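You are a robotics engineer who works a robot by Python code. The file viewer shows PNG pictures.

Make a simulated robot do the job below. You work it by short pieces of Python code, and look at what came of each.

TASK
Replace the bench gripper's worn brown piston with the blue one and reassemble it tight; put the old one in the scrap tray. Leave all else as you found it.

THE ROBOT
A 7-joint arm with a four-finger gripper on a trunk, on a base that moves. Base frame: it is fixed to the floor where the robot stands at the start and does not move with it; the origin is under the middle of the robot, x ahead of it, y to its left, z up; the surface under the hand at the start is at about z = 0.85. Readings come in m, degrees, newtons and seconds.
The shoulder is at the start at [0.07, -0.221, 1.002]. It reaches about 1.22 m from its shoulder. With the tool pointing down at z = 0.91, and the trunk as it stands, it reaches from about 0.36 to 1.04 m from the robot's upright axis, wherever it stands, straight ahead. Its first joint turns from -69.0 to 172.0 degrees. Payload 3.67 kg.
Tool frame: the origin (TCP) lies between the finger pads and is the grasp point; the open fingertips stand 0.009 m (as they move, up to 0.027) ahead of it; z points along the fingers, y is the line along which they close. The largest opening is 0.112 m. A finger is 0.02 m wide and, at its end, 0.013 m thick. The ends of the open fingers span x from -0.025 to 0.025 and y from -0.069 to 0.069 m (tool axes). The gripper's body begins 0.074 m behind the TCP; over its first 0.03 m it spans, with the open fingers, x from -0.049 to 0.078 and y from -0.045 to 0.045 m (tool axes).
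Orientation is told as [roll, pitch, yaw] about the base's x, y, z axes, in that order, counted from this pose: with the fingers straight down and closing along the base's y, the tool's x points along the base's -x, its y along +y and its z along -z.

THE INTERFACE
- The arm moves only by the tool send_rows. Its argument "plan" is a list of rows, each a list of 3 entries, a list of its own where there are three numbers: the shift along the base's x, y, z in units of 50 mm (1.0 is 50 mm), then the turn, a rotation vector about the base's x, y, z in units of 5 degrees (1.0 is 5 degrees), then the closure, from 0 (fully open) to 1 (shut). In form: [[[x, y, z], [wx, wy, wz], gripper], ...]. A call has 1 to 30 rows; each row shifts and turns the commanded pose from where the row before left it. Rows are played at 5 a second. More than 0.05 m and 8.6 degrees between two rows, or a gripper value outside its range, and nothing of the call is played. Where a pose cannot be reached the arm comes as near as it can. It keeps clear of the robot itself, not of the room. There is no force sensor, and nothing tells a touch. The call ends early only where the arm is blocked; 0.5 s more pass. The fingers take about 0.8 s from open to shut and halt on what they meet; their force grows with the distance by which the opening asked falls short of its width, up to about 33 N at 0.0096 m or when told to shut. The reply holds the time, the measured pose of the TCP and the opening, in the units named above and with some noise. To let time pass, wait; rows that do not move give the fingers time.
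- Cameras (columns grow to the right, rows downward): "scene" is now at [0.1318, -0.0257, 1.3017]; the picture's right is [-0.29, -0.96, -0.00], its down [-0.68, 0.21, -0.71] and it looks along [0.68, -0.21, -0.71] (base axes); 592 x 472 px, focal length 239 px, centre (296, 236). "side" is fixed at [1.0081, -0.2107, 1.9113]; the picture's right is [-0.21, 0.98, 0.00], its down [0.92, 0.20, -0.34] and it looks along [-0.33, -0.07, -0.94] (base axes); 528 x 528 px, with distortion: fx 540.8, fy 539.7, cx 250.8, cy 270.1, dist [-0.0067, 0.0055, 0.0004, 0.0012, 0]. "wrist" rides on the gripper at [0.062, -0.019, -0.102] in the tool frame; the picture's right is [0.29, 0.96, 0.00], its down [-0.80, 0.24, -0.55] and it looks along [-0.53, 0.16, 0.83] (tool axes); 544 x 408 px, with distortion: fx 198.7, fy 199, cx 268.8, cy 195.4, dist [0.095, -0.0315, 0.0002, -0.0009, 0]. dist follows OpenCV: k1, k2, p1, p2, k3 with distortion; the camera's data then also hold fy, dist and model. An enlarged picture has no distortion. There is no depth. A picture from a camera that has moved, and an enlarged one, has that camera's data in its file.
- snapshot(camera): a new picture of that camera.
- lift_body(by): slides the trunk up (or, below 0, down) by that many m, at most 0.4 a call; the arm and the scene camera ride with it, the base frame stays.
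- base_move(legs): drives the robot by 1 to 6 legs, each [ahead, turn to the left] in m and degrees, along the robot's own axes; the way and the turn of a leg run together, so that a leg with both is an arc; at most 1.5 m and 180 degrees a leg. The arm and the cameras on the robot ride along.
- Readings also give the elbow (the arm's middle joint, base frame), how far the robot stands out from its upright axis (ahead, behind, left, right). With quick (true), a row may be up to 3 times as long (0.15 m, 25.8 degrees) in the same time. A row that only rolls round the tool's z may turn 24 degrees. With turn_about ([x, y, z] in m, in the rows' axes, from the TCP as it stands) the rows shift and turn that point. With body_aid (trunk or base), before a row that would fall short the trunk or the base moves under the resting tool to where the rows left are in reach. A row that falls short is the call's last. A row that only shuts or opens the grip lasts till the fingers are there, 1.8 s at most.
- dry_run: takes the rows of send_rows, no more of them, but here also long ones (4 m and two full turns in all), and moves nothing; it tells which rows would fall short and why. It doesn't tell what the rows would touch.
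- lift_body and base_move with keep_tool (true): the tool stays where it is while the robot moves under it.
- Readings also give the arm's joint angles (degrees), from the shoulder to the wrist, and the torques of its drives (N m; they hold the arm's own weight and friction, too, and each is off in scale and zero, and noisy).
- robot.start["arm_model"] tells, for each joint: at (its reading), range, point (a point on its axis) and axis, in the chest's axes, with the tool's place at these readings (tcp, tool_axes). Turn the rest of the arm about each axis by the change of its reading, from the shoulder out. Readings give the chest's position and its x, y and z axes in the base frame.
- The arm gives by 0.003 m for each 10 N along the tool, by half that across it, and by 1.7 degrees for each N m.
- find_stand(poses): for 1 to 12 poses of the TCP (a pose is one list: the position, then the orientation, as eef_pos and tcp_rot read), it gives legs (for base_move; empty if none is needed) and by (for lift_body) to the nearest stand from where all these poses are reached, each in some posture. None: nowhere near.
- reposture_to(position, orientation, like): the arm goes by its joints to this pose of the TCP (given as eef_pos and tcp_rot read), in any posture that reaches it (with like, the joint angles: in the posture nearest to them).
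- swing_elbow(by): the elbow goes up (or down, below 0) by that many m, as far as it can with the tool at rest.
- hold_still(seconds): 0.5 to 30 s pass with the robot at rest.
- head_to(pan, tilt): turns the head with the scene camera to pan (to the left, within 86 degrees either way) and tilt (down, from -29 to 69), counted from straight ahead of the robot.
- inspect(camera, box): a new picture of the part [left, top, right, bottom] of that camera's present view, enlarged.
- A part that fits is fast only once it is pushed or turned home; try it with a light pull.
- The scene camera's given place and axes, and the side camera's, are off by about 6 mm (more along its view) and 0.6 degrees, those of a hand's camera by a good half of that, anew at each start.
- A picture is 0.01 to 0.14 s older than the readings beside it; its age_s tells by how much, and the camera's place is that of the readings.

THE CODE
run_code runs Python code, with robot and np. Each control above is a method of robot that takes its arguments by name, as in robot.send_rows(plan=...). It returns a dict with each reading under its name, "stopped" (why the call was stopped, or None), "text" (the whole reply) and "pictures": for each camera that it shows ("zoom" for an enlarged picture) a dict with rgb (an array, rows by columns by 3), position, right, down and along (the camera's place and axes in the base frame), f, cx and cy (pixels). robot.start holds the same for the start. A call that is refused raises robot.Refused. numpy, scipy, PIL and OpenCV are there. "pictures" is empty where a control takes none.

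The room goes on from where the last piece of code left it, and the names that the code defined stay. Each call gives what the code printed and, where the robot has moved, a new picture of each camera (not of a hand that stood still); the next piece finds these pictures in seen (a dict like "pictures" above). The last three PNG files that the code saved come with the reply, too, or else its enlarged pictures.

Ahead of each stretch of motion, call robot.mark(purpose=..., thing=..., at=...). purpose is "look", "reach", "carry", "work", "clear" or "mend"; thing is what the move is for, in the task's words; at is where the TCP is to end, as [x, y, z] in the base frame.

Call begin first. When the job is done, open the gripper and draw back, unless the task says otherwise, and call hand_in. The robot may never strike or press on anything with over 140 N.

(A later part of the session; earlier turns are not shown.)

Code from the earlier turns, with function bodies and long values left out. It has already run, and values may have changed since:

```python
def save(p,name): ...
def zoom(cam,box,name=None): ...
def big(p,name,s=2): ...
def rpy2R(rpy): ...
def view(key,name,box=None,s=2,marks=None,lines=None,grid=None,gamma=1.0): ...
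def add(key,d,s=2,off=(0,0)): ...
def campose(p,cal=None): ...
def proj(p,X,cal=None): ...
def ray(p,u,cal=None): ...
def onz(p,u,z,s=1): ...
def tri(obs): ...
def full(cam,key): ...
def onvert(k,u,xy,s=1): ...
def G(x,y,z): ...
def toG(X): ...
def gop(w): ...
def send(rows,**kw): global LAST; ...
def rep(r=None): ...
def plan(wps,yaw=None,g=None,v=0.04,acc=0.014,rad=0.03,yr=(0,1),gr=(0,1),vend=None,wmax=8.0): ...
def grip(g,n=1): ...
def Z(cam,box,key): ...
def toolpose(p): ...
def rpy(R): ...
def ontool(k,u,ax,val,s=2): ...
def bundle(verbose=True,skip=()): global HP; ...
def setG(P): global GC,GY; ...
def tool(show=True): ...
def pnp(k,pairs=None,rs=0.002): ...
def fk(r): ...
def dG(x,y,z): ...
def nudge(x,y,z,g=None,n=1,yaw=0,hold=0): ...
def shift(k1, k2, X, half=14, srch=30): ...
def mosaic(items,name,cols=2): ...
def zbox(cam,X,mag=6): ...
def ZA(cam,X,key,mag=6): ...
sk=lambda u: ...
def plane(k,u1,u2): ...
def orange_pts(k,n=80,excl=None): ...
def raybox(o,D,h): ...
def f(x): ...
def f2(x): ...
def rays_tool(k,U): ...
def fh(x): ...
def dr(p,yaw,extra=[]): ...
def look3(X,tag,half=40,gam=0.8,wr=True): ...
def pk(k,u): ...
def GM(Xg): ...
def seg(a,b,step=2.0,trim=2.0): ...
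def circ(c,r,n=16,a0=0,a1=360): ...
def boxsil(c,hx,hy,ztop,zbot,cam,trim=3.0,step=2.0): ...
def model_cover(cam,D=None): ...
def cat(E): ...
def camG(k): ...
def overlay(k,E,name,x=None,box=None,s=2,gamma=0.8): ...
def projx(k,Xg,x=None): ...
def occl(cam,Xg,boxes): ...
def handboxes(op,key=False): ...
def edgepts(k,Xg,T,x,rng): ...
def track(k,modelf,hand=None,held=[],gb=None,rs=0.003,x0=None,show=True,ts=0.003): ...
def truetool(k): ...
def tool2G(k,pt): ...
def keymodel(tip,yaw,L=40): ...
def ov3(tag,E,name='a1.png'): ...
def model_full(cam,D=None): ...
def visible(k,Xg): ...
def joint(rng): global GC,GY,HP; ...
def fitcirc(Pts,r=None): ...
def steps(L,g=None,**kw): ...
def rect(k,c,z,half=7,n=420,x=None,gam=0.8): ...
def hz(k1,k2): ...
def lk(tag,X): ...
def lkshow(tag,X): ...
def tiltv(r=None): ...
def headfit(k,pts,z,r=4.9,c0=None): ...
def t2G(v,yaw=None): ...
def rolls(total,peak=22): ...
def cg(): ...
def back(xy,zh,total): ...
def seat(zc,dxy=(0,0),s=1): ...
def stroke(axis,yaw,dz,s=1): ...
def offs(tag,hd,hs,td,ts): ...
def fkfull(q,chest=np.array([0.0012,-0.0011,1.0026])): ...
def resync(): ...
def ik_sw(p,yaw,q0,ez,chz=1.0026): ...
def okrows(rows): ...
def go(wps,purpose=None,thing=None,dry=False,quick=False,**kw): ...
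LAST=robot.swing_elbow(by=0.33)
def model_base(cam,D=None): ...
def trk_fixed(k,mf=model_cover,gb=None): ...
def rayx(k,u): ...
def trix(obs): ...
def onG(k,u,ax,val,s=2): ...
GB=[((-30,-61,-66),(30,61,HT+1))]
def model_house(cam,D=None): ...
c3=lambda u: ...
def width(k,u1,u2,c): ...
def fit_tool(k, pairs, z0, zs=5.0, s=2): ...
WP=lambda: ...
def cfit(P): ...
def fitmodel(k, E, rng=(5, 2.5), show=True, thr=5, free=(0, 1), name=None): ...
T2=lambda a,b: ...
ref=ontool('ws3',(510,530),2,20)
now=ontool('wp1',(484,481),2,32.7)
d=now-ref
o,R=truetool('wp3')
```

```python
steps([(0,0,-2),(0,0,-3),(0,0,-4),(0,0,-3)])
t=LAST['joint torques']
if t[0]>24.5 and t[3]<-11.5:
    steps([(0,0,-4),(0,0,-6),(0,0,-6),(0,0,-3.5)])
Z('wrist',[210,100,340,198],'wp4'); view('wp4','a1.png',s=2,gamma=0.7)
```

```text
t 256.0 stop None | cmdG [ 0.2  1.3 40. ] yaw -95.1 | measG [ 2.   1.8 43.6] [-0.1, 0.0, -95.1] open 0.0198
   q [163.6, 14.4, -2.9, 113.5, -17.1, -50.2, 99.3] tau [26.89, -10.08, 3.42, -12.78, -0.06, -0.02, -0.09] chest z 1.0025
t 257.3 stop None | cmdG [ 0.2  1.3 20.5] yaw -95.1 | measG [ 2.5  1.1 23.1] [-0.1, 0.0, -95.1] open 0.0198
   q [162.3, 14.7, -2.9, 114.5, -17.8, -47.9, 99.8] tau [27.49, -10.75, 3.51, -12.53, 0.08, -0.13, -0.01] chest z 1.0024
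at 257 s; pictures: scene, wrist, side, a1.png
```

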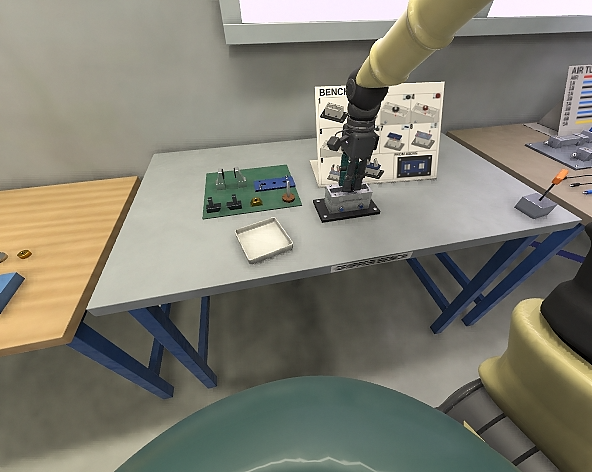

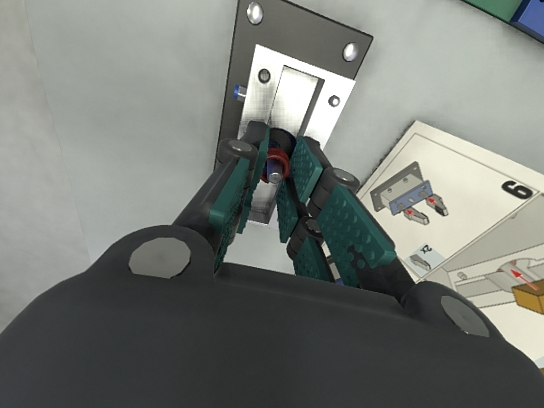

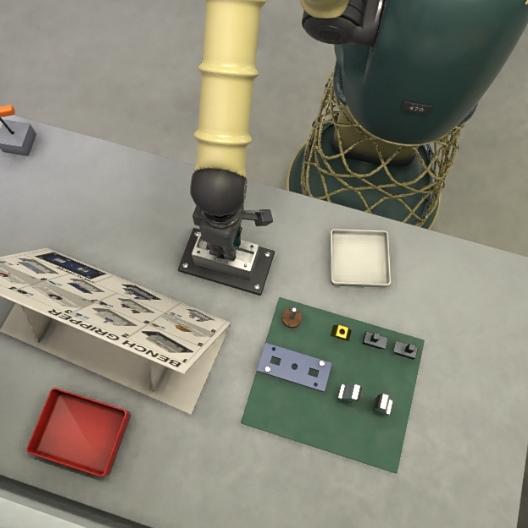

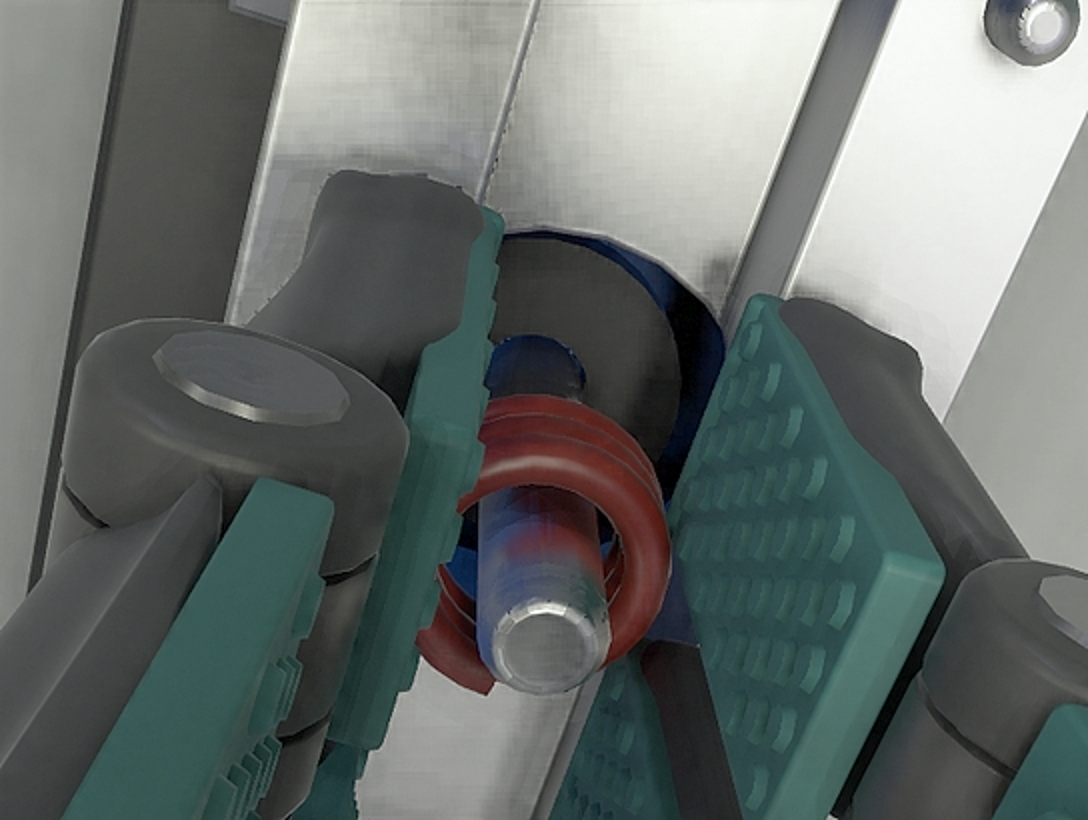

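```python
robot.mark(purpose='clear',thing='red spring',at=[float(v) for v in G(0.2,1.3,55)])
grip(gop(33))
Z('wrist',[210,100,340,198],'wp5'); view('wp5','a1.png',s=2,gamma=0.7)
go([G(0.2,1.3,62),G(77.5,266,45),G(77.5,266,-30)],'reach','brass wedge',v=0.04,acc=0.012,rad=0.022,g=gop(35),gr=(0.3,0.7))
Z('wrist',[200,90,360,210],'ww5'); view('ww5','a2.png',s=2,gamma=0.8)
view('ww2','a3.png',s=2,gamma=0.8)
```

```text
t 257.8 stop None | cmdG [ 0.2  1.3 20.5] yaw -95.1 | measG [ 1.   1.7 22.6] [-0.1, 0.0, -95.1] open 0.0326
   q [162.2, 14.7, -2.9, 114.4, -17.7, -47.9, 99.8] tau [27.84, -11.19, 3.33, -12.41, 0.09, -0.02, 0.0] chest z 1.0024
t 260.9 stop None | cmdG [ 77.5 266.  -30. ] yaw -95.1 | measG [ 80.3 266.9 -29.7] [0.2, -0.2, -95.2] open 0.0348
   q [147.7, -2.8, 13.6, 100.8, -7.1, -47.3, 113.0] tau [37.07, 6.71, 1.08, -12.83, 0.02, -0.08, -0.06] chest z 1.0011
at 261 s; pictures: scene, wrist, side, a1.png, a2.png, a3.png
```

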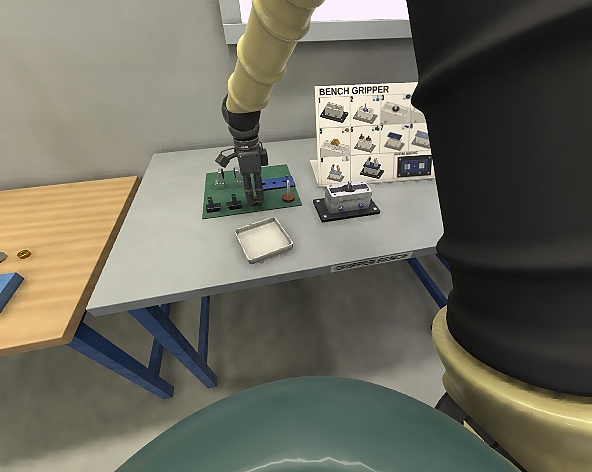

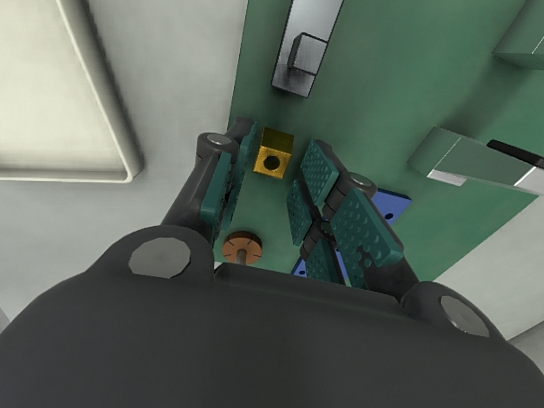

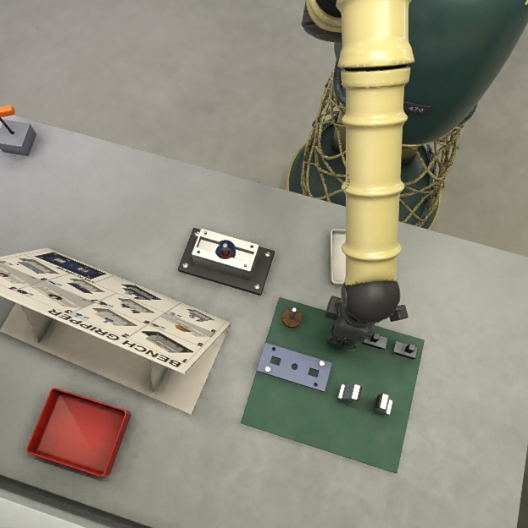

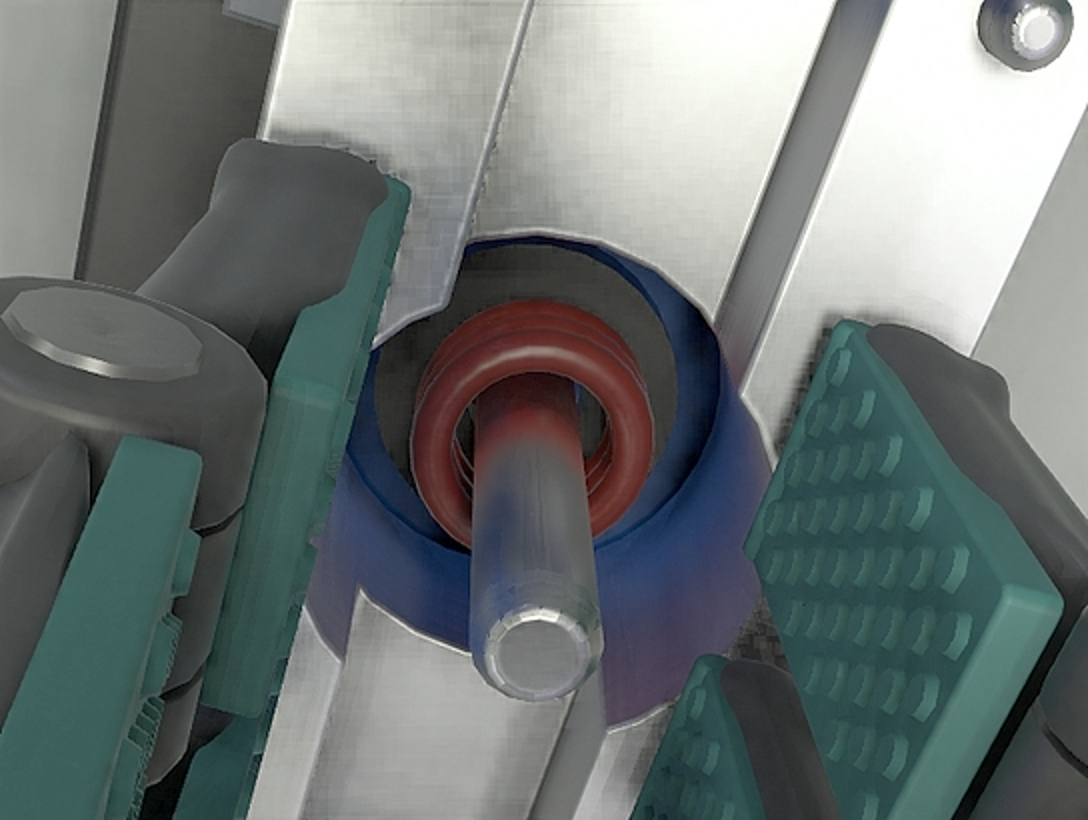

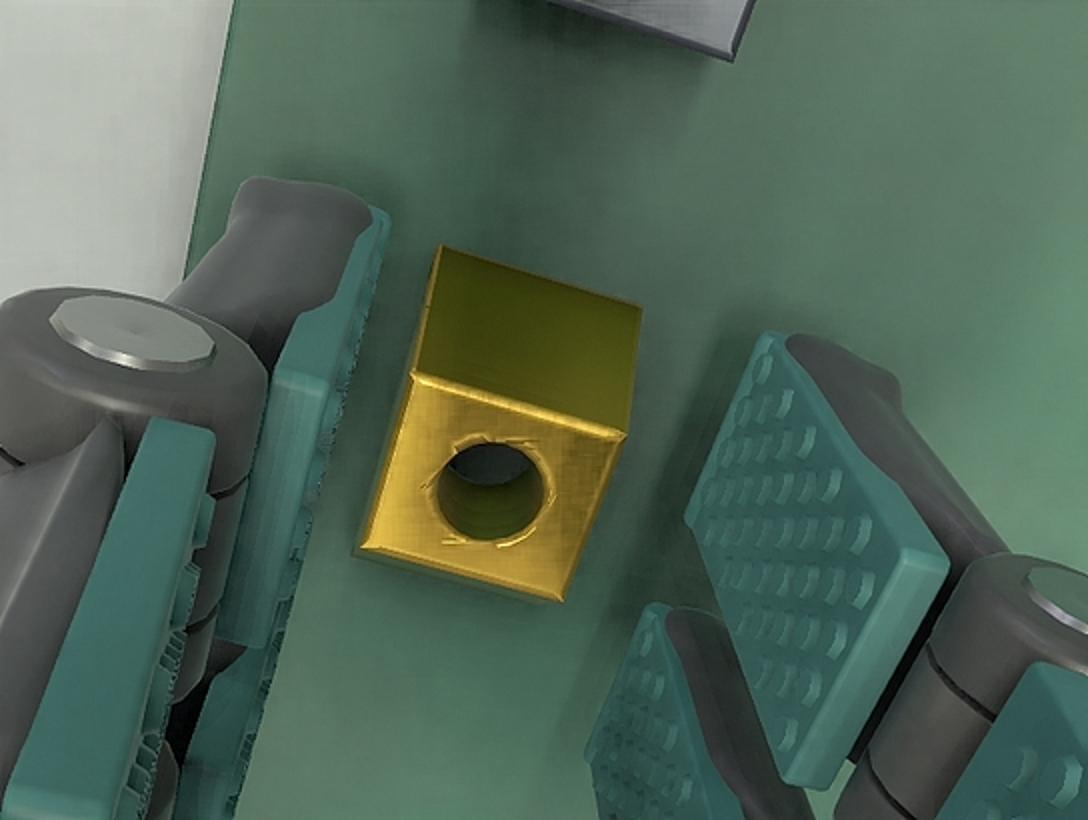

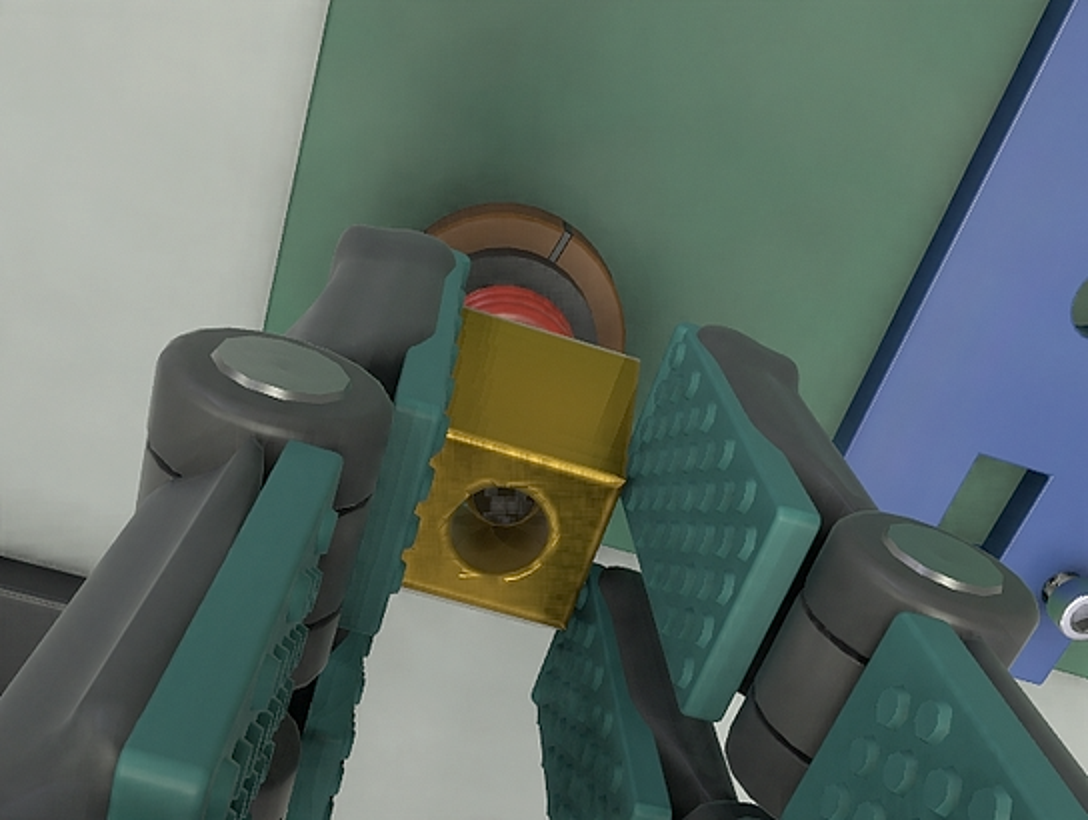

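```python
px=[(412,374),(627,435),(563,601),(361,547),(441,246),(642,307)]
xw=fit_tool('ww5',list(zip(px,WP())),31.3,zs=2)
print([np.round(ontool('ww5',u,2,31.3),2) for u in px[:4]], ontool('ww5',(490,491),2,31.3))
```

```text
ww5 origin in tool [ 0.18 -0.85 30.82] yaw -0.05 rms 1.15
[array([  9.98, -12.06,  31.3 ]), array([10.11, 10.54, 31.3 ]), array([-9.88, 10.52, 31.3 ]), array([ -9.88, -12.22,  31.3 ])] [ 0.2381 -0.9617 31.3   ]
at 261 s; pictures: none, as the robot has not moved
```

```python
steps([(-0.7,0.2,-3),(-0.3,0,-4.5),(0,0,-3.2)])
grip(gop(14))
Z('wrist',[200,90,360,210],'ww6'); view('ww6','a1.png',s=2,gamma=0.8)
if 0.019<LAST['opening']<0.025:
    go([G(76.5,266.2,45),G(40,130,68),G(0.2,1.6,68),G(0.2,1.6,53.5)],'carry','brass wedge',v=0.04,acc=0.011,rad=0.025)
    Z('wrist',[170,20,390,195],'ww7')
    x=track('ww7',model_house,handboxes(22),gb=GB,held=[((-20,-12,19),(20,12,36))])
    o,R=truetool('ww7'); print('rod top in tool',(G(0,0,14.2)-o)@R*1000)
    Z('wrist',[230,120,320,188],'ww7z'); view('ww7z','a2.png',s=2,gamma=0.7)
    ZA('scene',G(0,0,0),'sw7'); view('sw7','a3.png',s=2)
```

```text
t 261.8 stop None | cmdG [ 76.5 266.2 -40.7] yaw -95.1 | measG [ 76.7 266.7 -39.6] [0.3, -0.1, -95.1] open 0.0348
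   q [147.2, -3.0, 13.4, 101.5, -7.0, -46.0, 113.0] tau [37.43, 5.9, 0.95, -12.58, -0.05, -0.04, -0.03] chest z 1.0011
t 262.4 stop None | cmdG [ 76.5 266.2 -40.7] yaw -95.1 | measG [ 77.1 266.5 -39.5] [0.3, -0.1, -95.1] open 0.023
   q [147.2, -3.0, 13.4, 101.5, -7.0, -45.9, 113.0] tau [36.76, 5.45, 1.0, -11.81, -0.04, -0.02, 0.01] chest z 1.0011
t 265.4 stop None | cmdG [ 0.2  1.6 53.5] yaw -95.1 | measG [ 2.9  2.1 53.2] [0.2, -0.1, -95.1] open 0.023
   q [164.3, 14.5, -2.7, 113.0, -17.2, -51.3, 99.5] tau [27.87, -11.25, 4.13, -13.45, -0.07, -0.08, 0.02] chest z 1.0026
ww7 tool G [ 0.59 -0.89 51.97] rpy [  0.1   -0.04 -95.22] -cmd [ 0.39 -2.49 -1.53] n 182 / 190 med res 0.17
rod top in tool [ 0.9155 -0.6639 37.7702]
at 265 s; pictures: scene, wrist, side, a1.png, a2.png, a3.png
```

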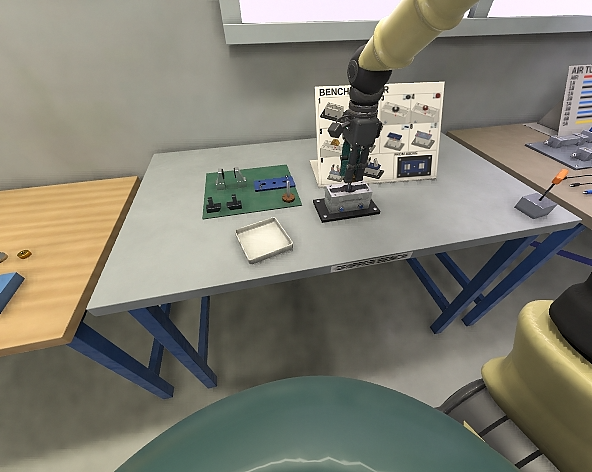

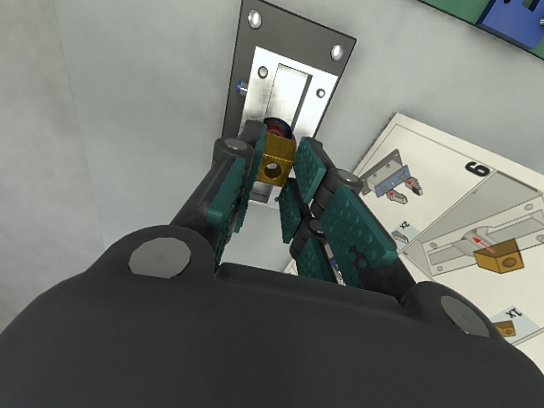

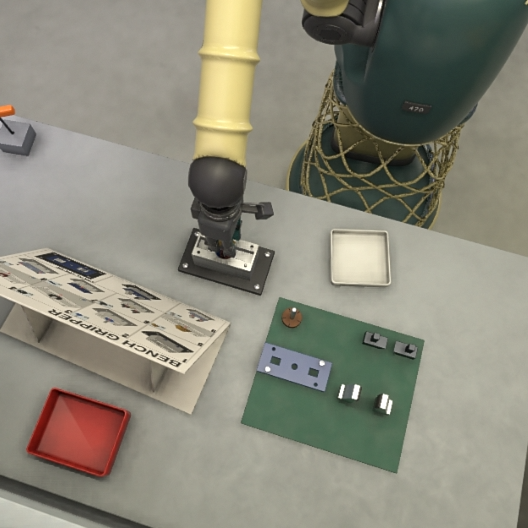

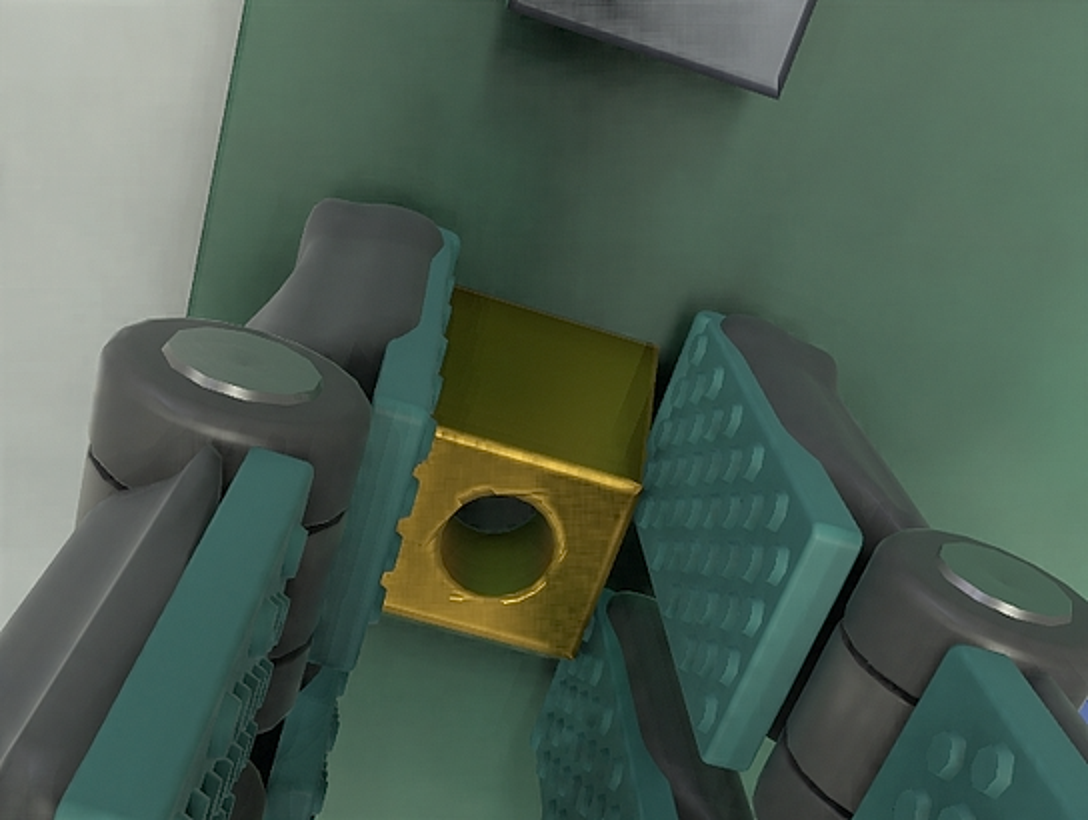

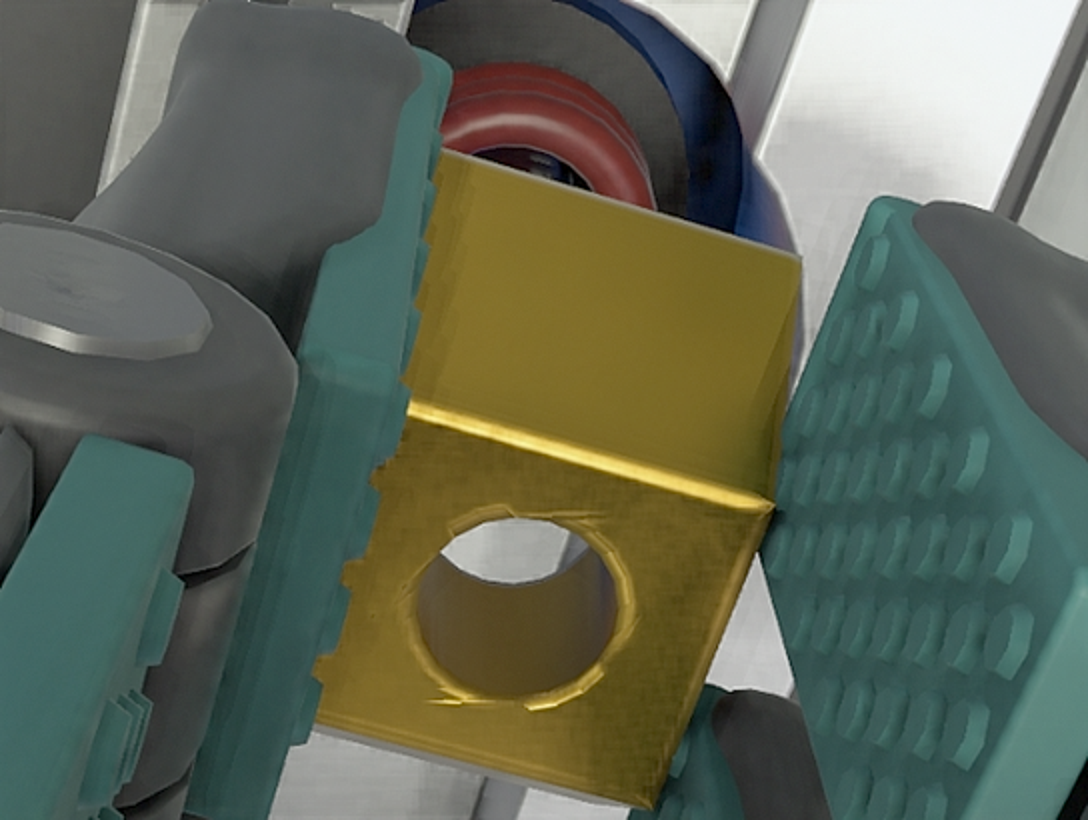

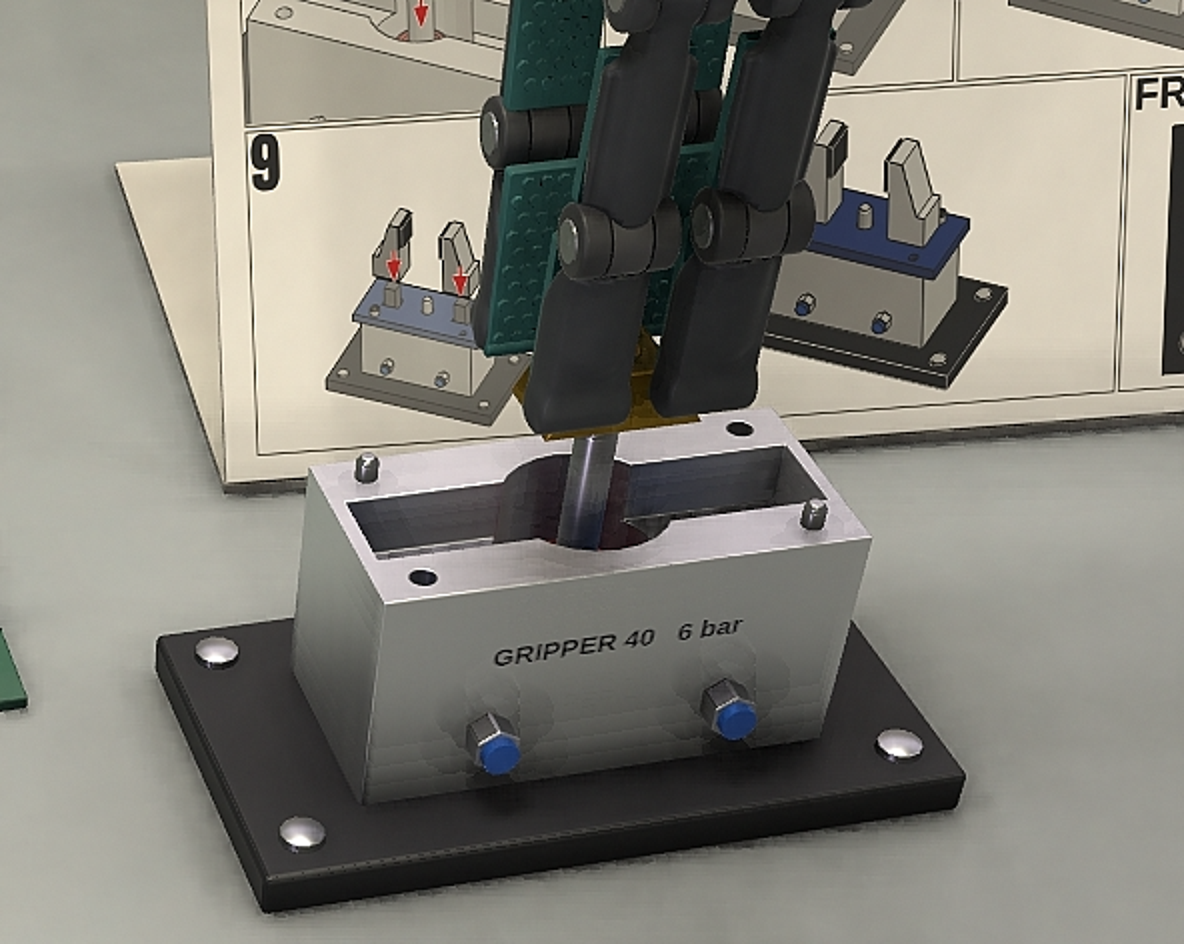

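```python
w=WP()
xw=fit_tool('ww7z',[((775,507),(11.3,10.0,0)),((652,808),(11.3,-10.0,0)),((802,259),(11.4,19,-15))],20.3,zs=1)
hole=[(417,610),(428,570),(460,532),(520,518),(570,533),(605,568),(617,610),(600,660),(560,690),(515,698),(465,685),(428,650)]
for z in (19.5,20.3,21): 
    print(z,cfit(np.array([ontool('ww7z',u,2,z) for u in hole]))[:2], fitcirc([ontool('ww7z',u,2,z+15) for u in [(440,552),(470,574),(515,584),(560,574),(592,548)]],5.6))
```

```text
ww7z origin in tool [-0.62 -0.05 20.56] yaw -0.03 rms 0.48
19.5 (array([-0.1208, -0.3605]), np.float64(5.502769245452953)) [-0.1831 -0.1812]
20.3 (array([-0.4963, -0.2292]), np.float64(5.5394572428068205)) [-0.5558 -0.0508]
21 (array([-0.8249, -0.1144]), np.float64(5.571559240491455)) [-0.8819  0.0632]
at 265 s; pictures: none, as the robot has not moved
```

```python
steps([(-0.55,1.45,0),(0,0,-2),(0,0,-3),(0,0,-3)])
t=LAST['joint torques']
if t[0]>24.5 and t[3]<-11.5:
    steps([(0,0,-4),(0,0,-6),(0,0,-5)])
Z('wrist',[170,20,390,195],'ww8'); view('ww8','a1.png',s=2,gamma=0.8)
x=track('ww8',model_house,handboxes(22),gb=GB,held=[((-20,-12,19),(20,12,36))])
print(tool2G('ww8',(-0.55,-0.05,35.5)))
```

```text
t 266.4 stop None | cmdG [-0.4  3.1 45.5] yaw -95.1 | measG [ 1.2  1.8 46.4] [0.3, -0.1, -95.1] open 0.023
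   q [163.9, 14.3, -2.7, 113.5, -17.1, -50.3, 99.6] tau [28.06, -10.45, 3.09, -12.66, -0.07, 0.02, -0.08] chest z 1.0026
t 267.5 stop None | cmdG [-0.4  3.1 30.5] yaw -95.1 | measG [ 1.2  2.3 30.7] [0.1, -0.3, -95.1] open 0.023
   q [162.9, 14.8, -2.6, 114.2, -18.0, -48.9, 100.2] tau [28.39, -11.5, 3.42, -12.91, 0.06, -0.14, -0.02] chest z 1.0023
ww8 tool G [-0.68 -0.21 30.26] rpy [  0.03  -0.08 -95.18] -cmd [-0.33 -3.26 -0.24] n 138 / 149 med res 0.2
[-0.7134 -0.8087 -5.2433]
at 267 s; pictures: scene, wrist, side, a1.png
```

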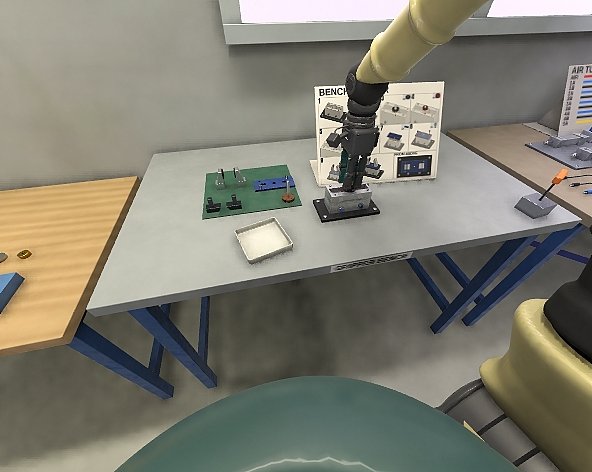

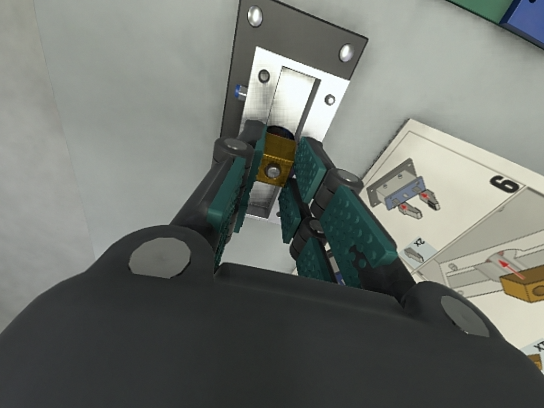

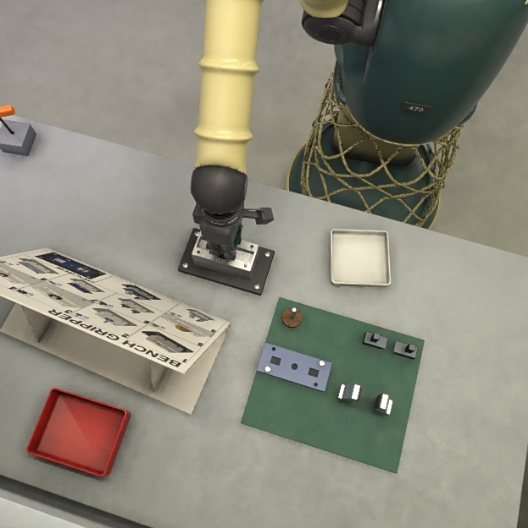

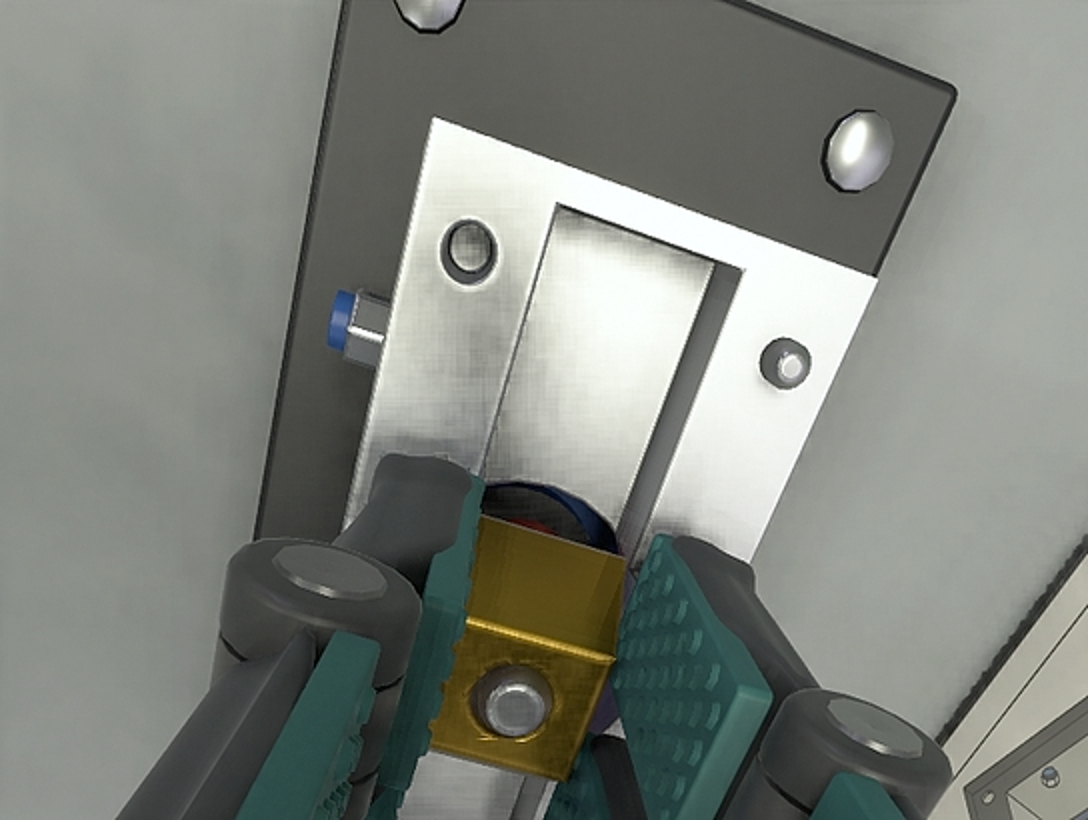

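```python
steps([(0.7,0.5,-1),(0,0,-2),(0,0,-2.5)])
t=LAST['joint torques']
if t[0]>26 and t[3]<-11.8:
    steps([(0,0,-2.5),(0,0,-2.2)])
Z('wrist',[170,20,390,195],'ww9'); view('ww9','a1.png',s=2,gamma=0.8)
x=track('ww9',model_house,handboxes(22),gb=GB,held=[((-20,-12,19),(20,12,36))])
print(tool2G('ww9',(-0.55,-0.05,35.5)))
```

```text
t 268.3 stop None | cmdG [ 0.3  3.6 25. ] yaw -95.1 | measG [ 2.5  2.5 25.2] [0.2, -0.2, -95.3] open 0.023
   q [162.4, 14.7, -2.6, 114.2, -18.0, -48.2, 100.2] tau [28.66, -11.72, 3.79, -12.84, -0.1, 0.05, 0.02] chest z 1.0023
t 269.1 stop None | cmdG [ 0.3  3.6 20.3] yaw -95.1 | measG [ 2.2  2.7 22.2] [0.1, -0.2, -95.3] open 0.023
   q [162.1, 14.6, -2.7, 114.5, -18.0, -47.7, 100.2] tau [28.94, -10.62, 3.52, -12.34, 0.05, -0.05, -0.02] chest z 1.0023
ww9 tool G [ 0.25  0.87 20.02] rpy [  0.05  -0.08 -95.23] -cmd [-0.1  -2.68 -0.28] n 134 / 146 med res 0.21
[  0.2333   0.2732 -15.4766]
at 269 s; pictures: scene, wrist, side, a1.png
```

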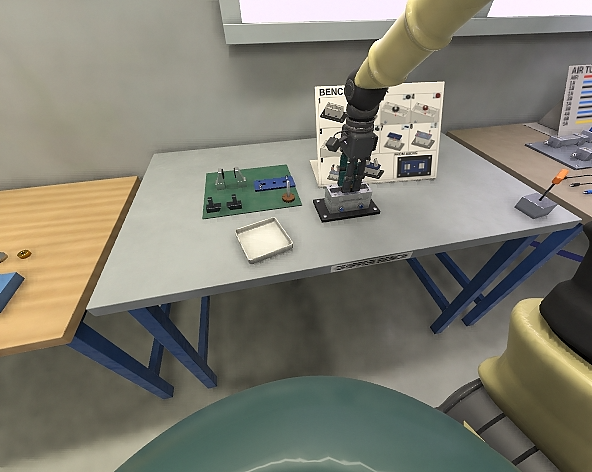

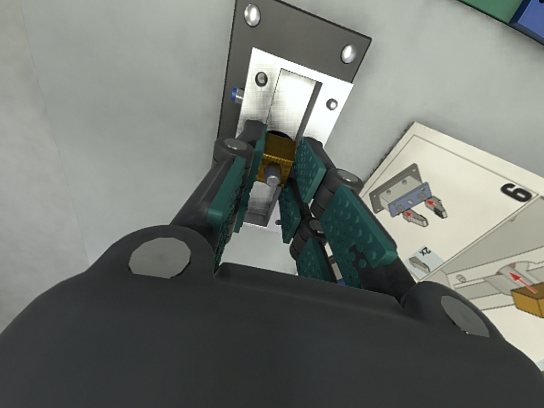

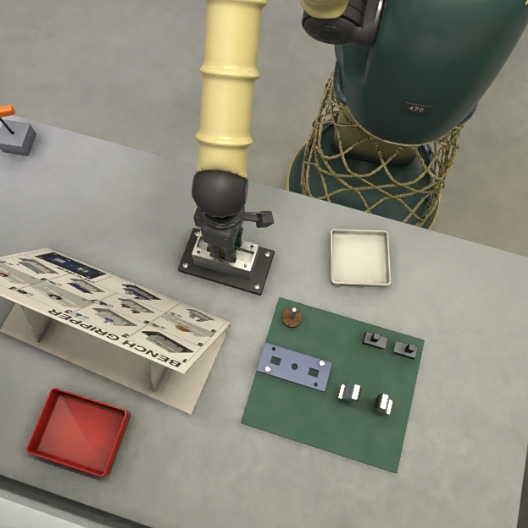

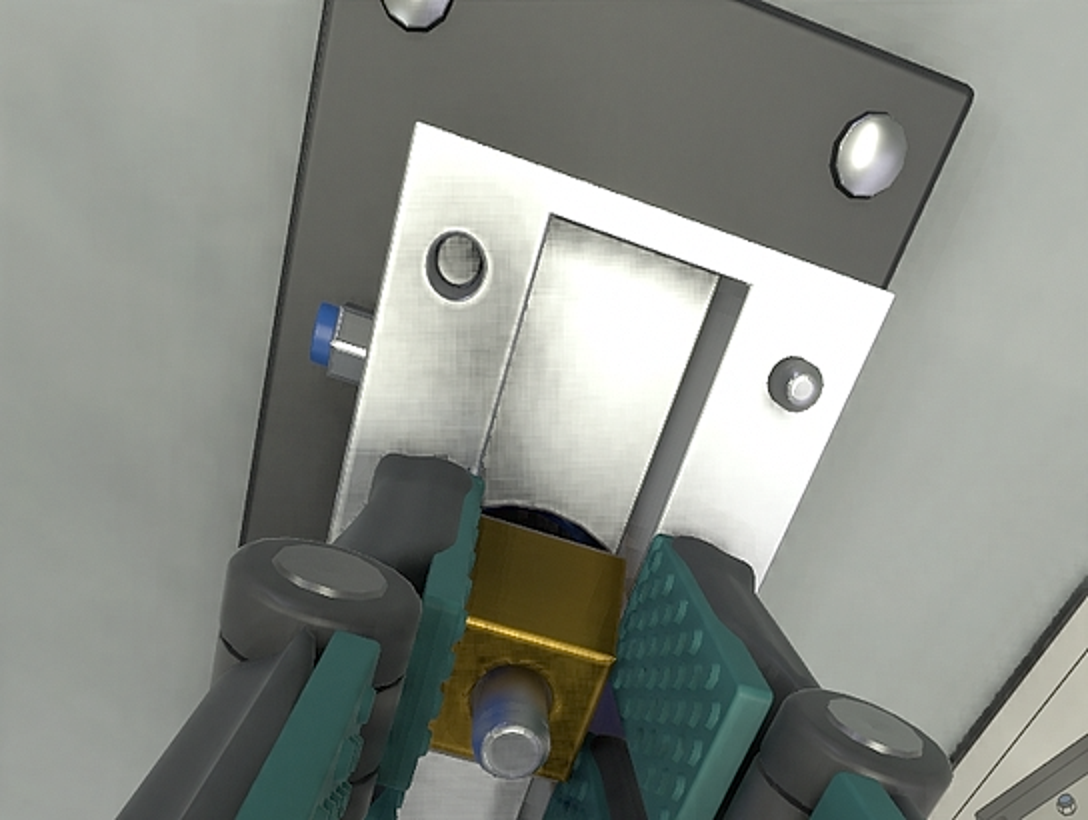

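```python
robot.mark(purpose='clear',thing='brass wedge',at=[float(v) for v in G(0.3,3.6,55)])
grip(gop(32))
Z('wrist',[170,20,390,195],'ww10'); view('ww10','a1.png',s=2,gamma=0.8)
x=track('ww10',model_house,handboxes(32),gb=GB)
ZA('side',G(75,360,-60),'dl5'); ZA('scene',G(75,360,-60),'sl5')
view('dl5','a2.png',s=2); view('sl5','a3.png',s=2,gamma=0.7)
```

```text
t 269.6 stop None | cmdG [ 0.3  3.6 20.3] yaw -95.1 | measG [ 2.1  2.8 22.3] [0.1, -0.1, -95.3] open 0.0314
   q [162.1, 14.6, -2.7, 114.5, -17.9, -47.7, 100.2] tau [28.41, -10.61, 3.47, -12.02, -0.07, -0.01, -0.06] chest z 1.0023
ww10 tool G [ 0.28  0.8  19.49] rpy [  0.07   0.   -95.29] -cmd [-0.07 -2.75 -0.81] n 134 / 146 med res 0.18
at 270 s; pictures: scene, wrist, side, a1.png, a2.png, a3.png
```

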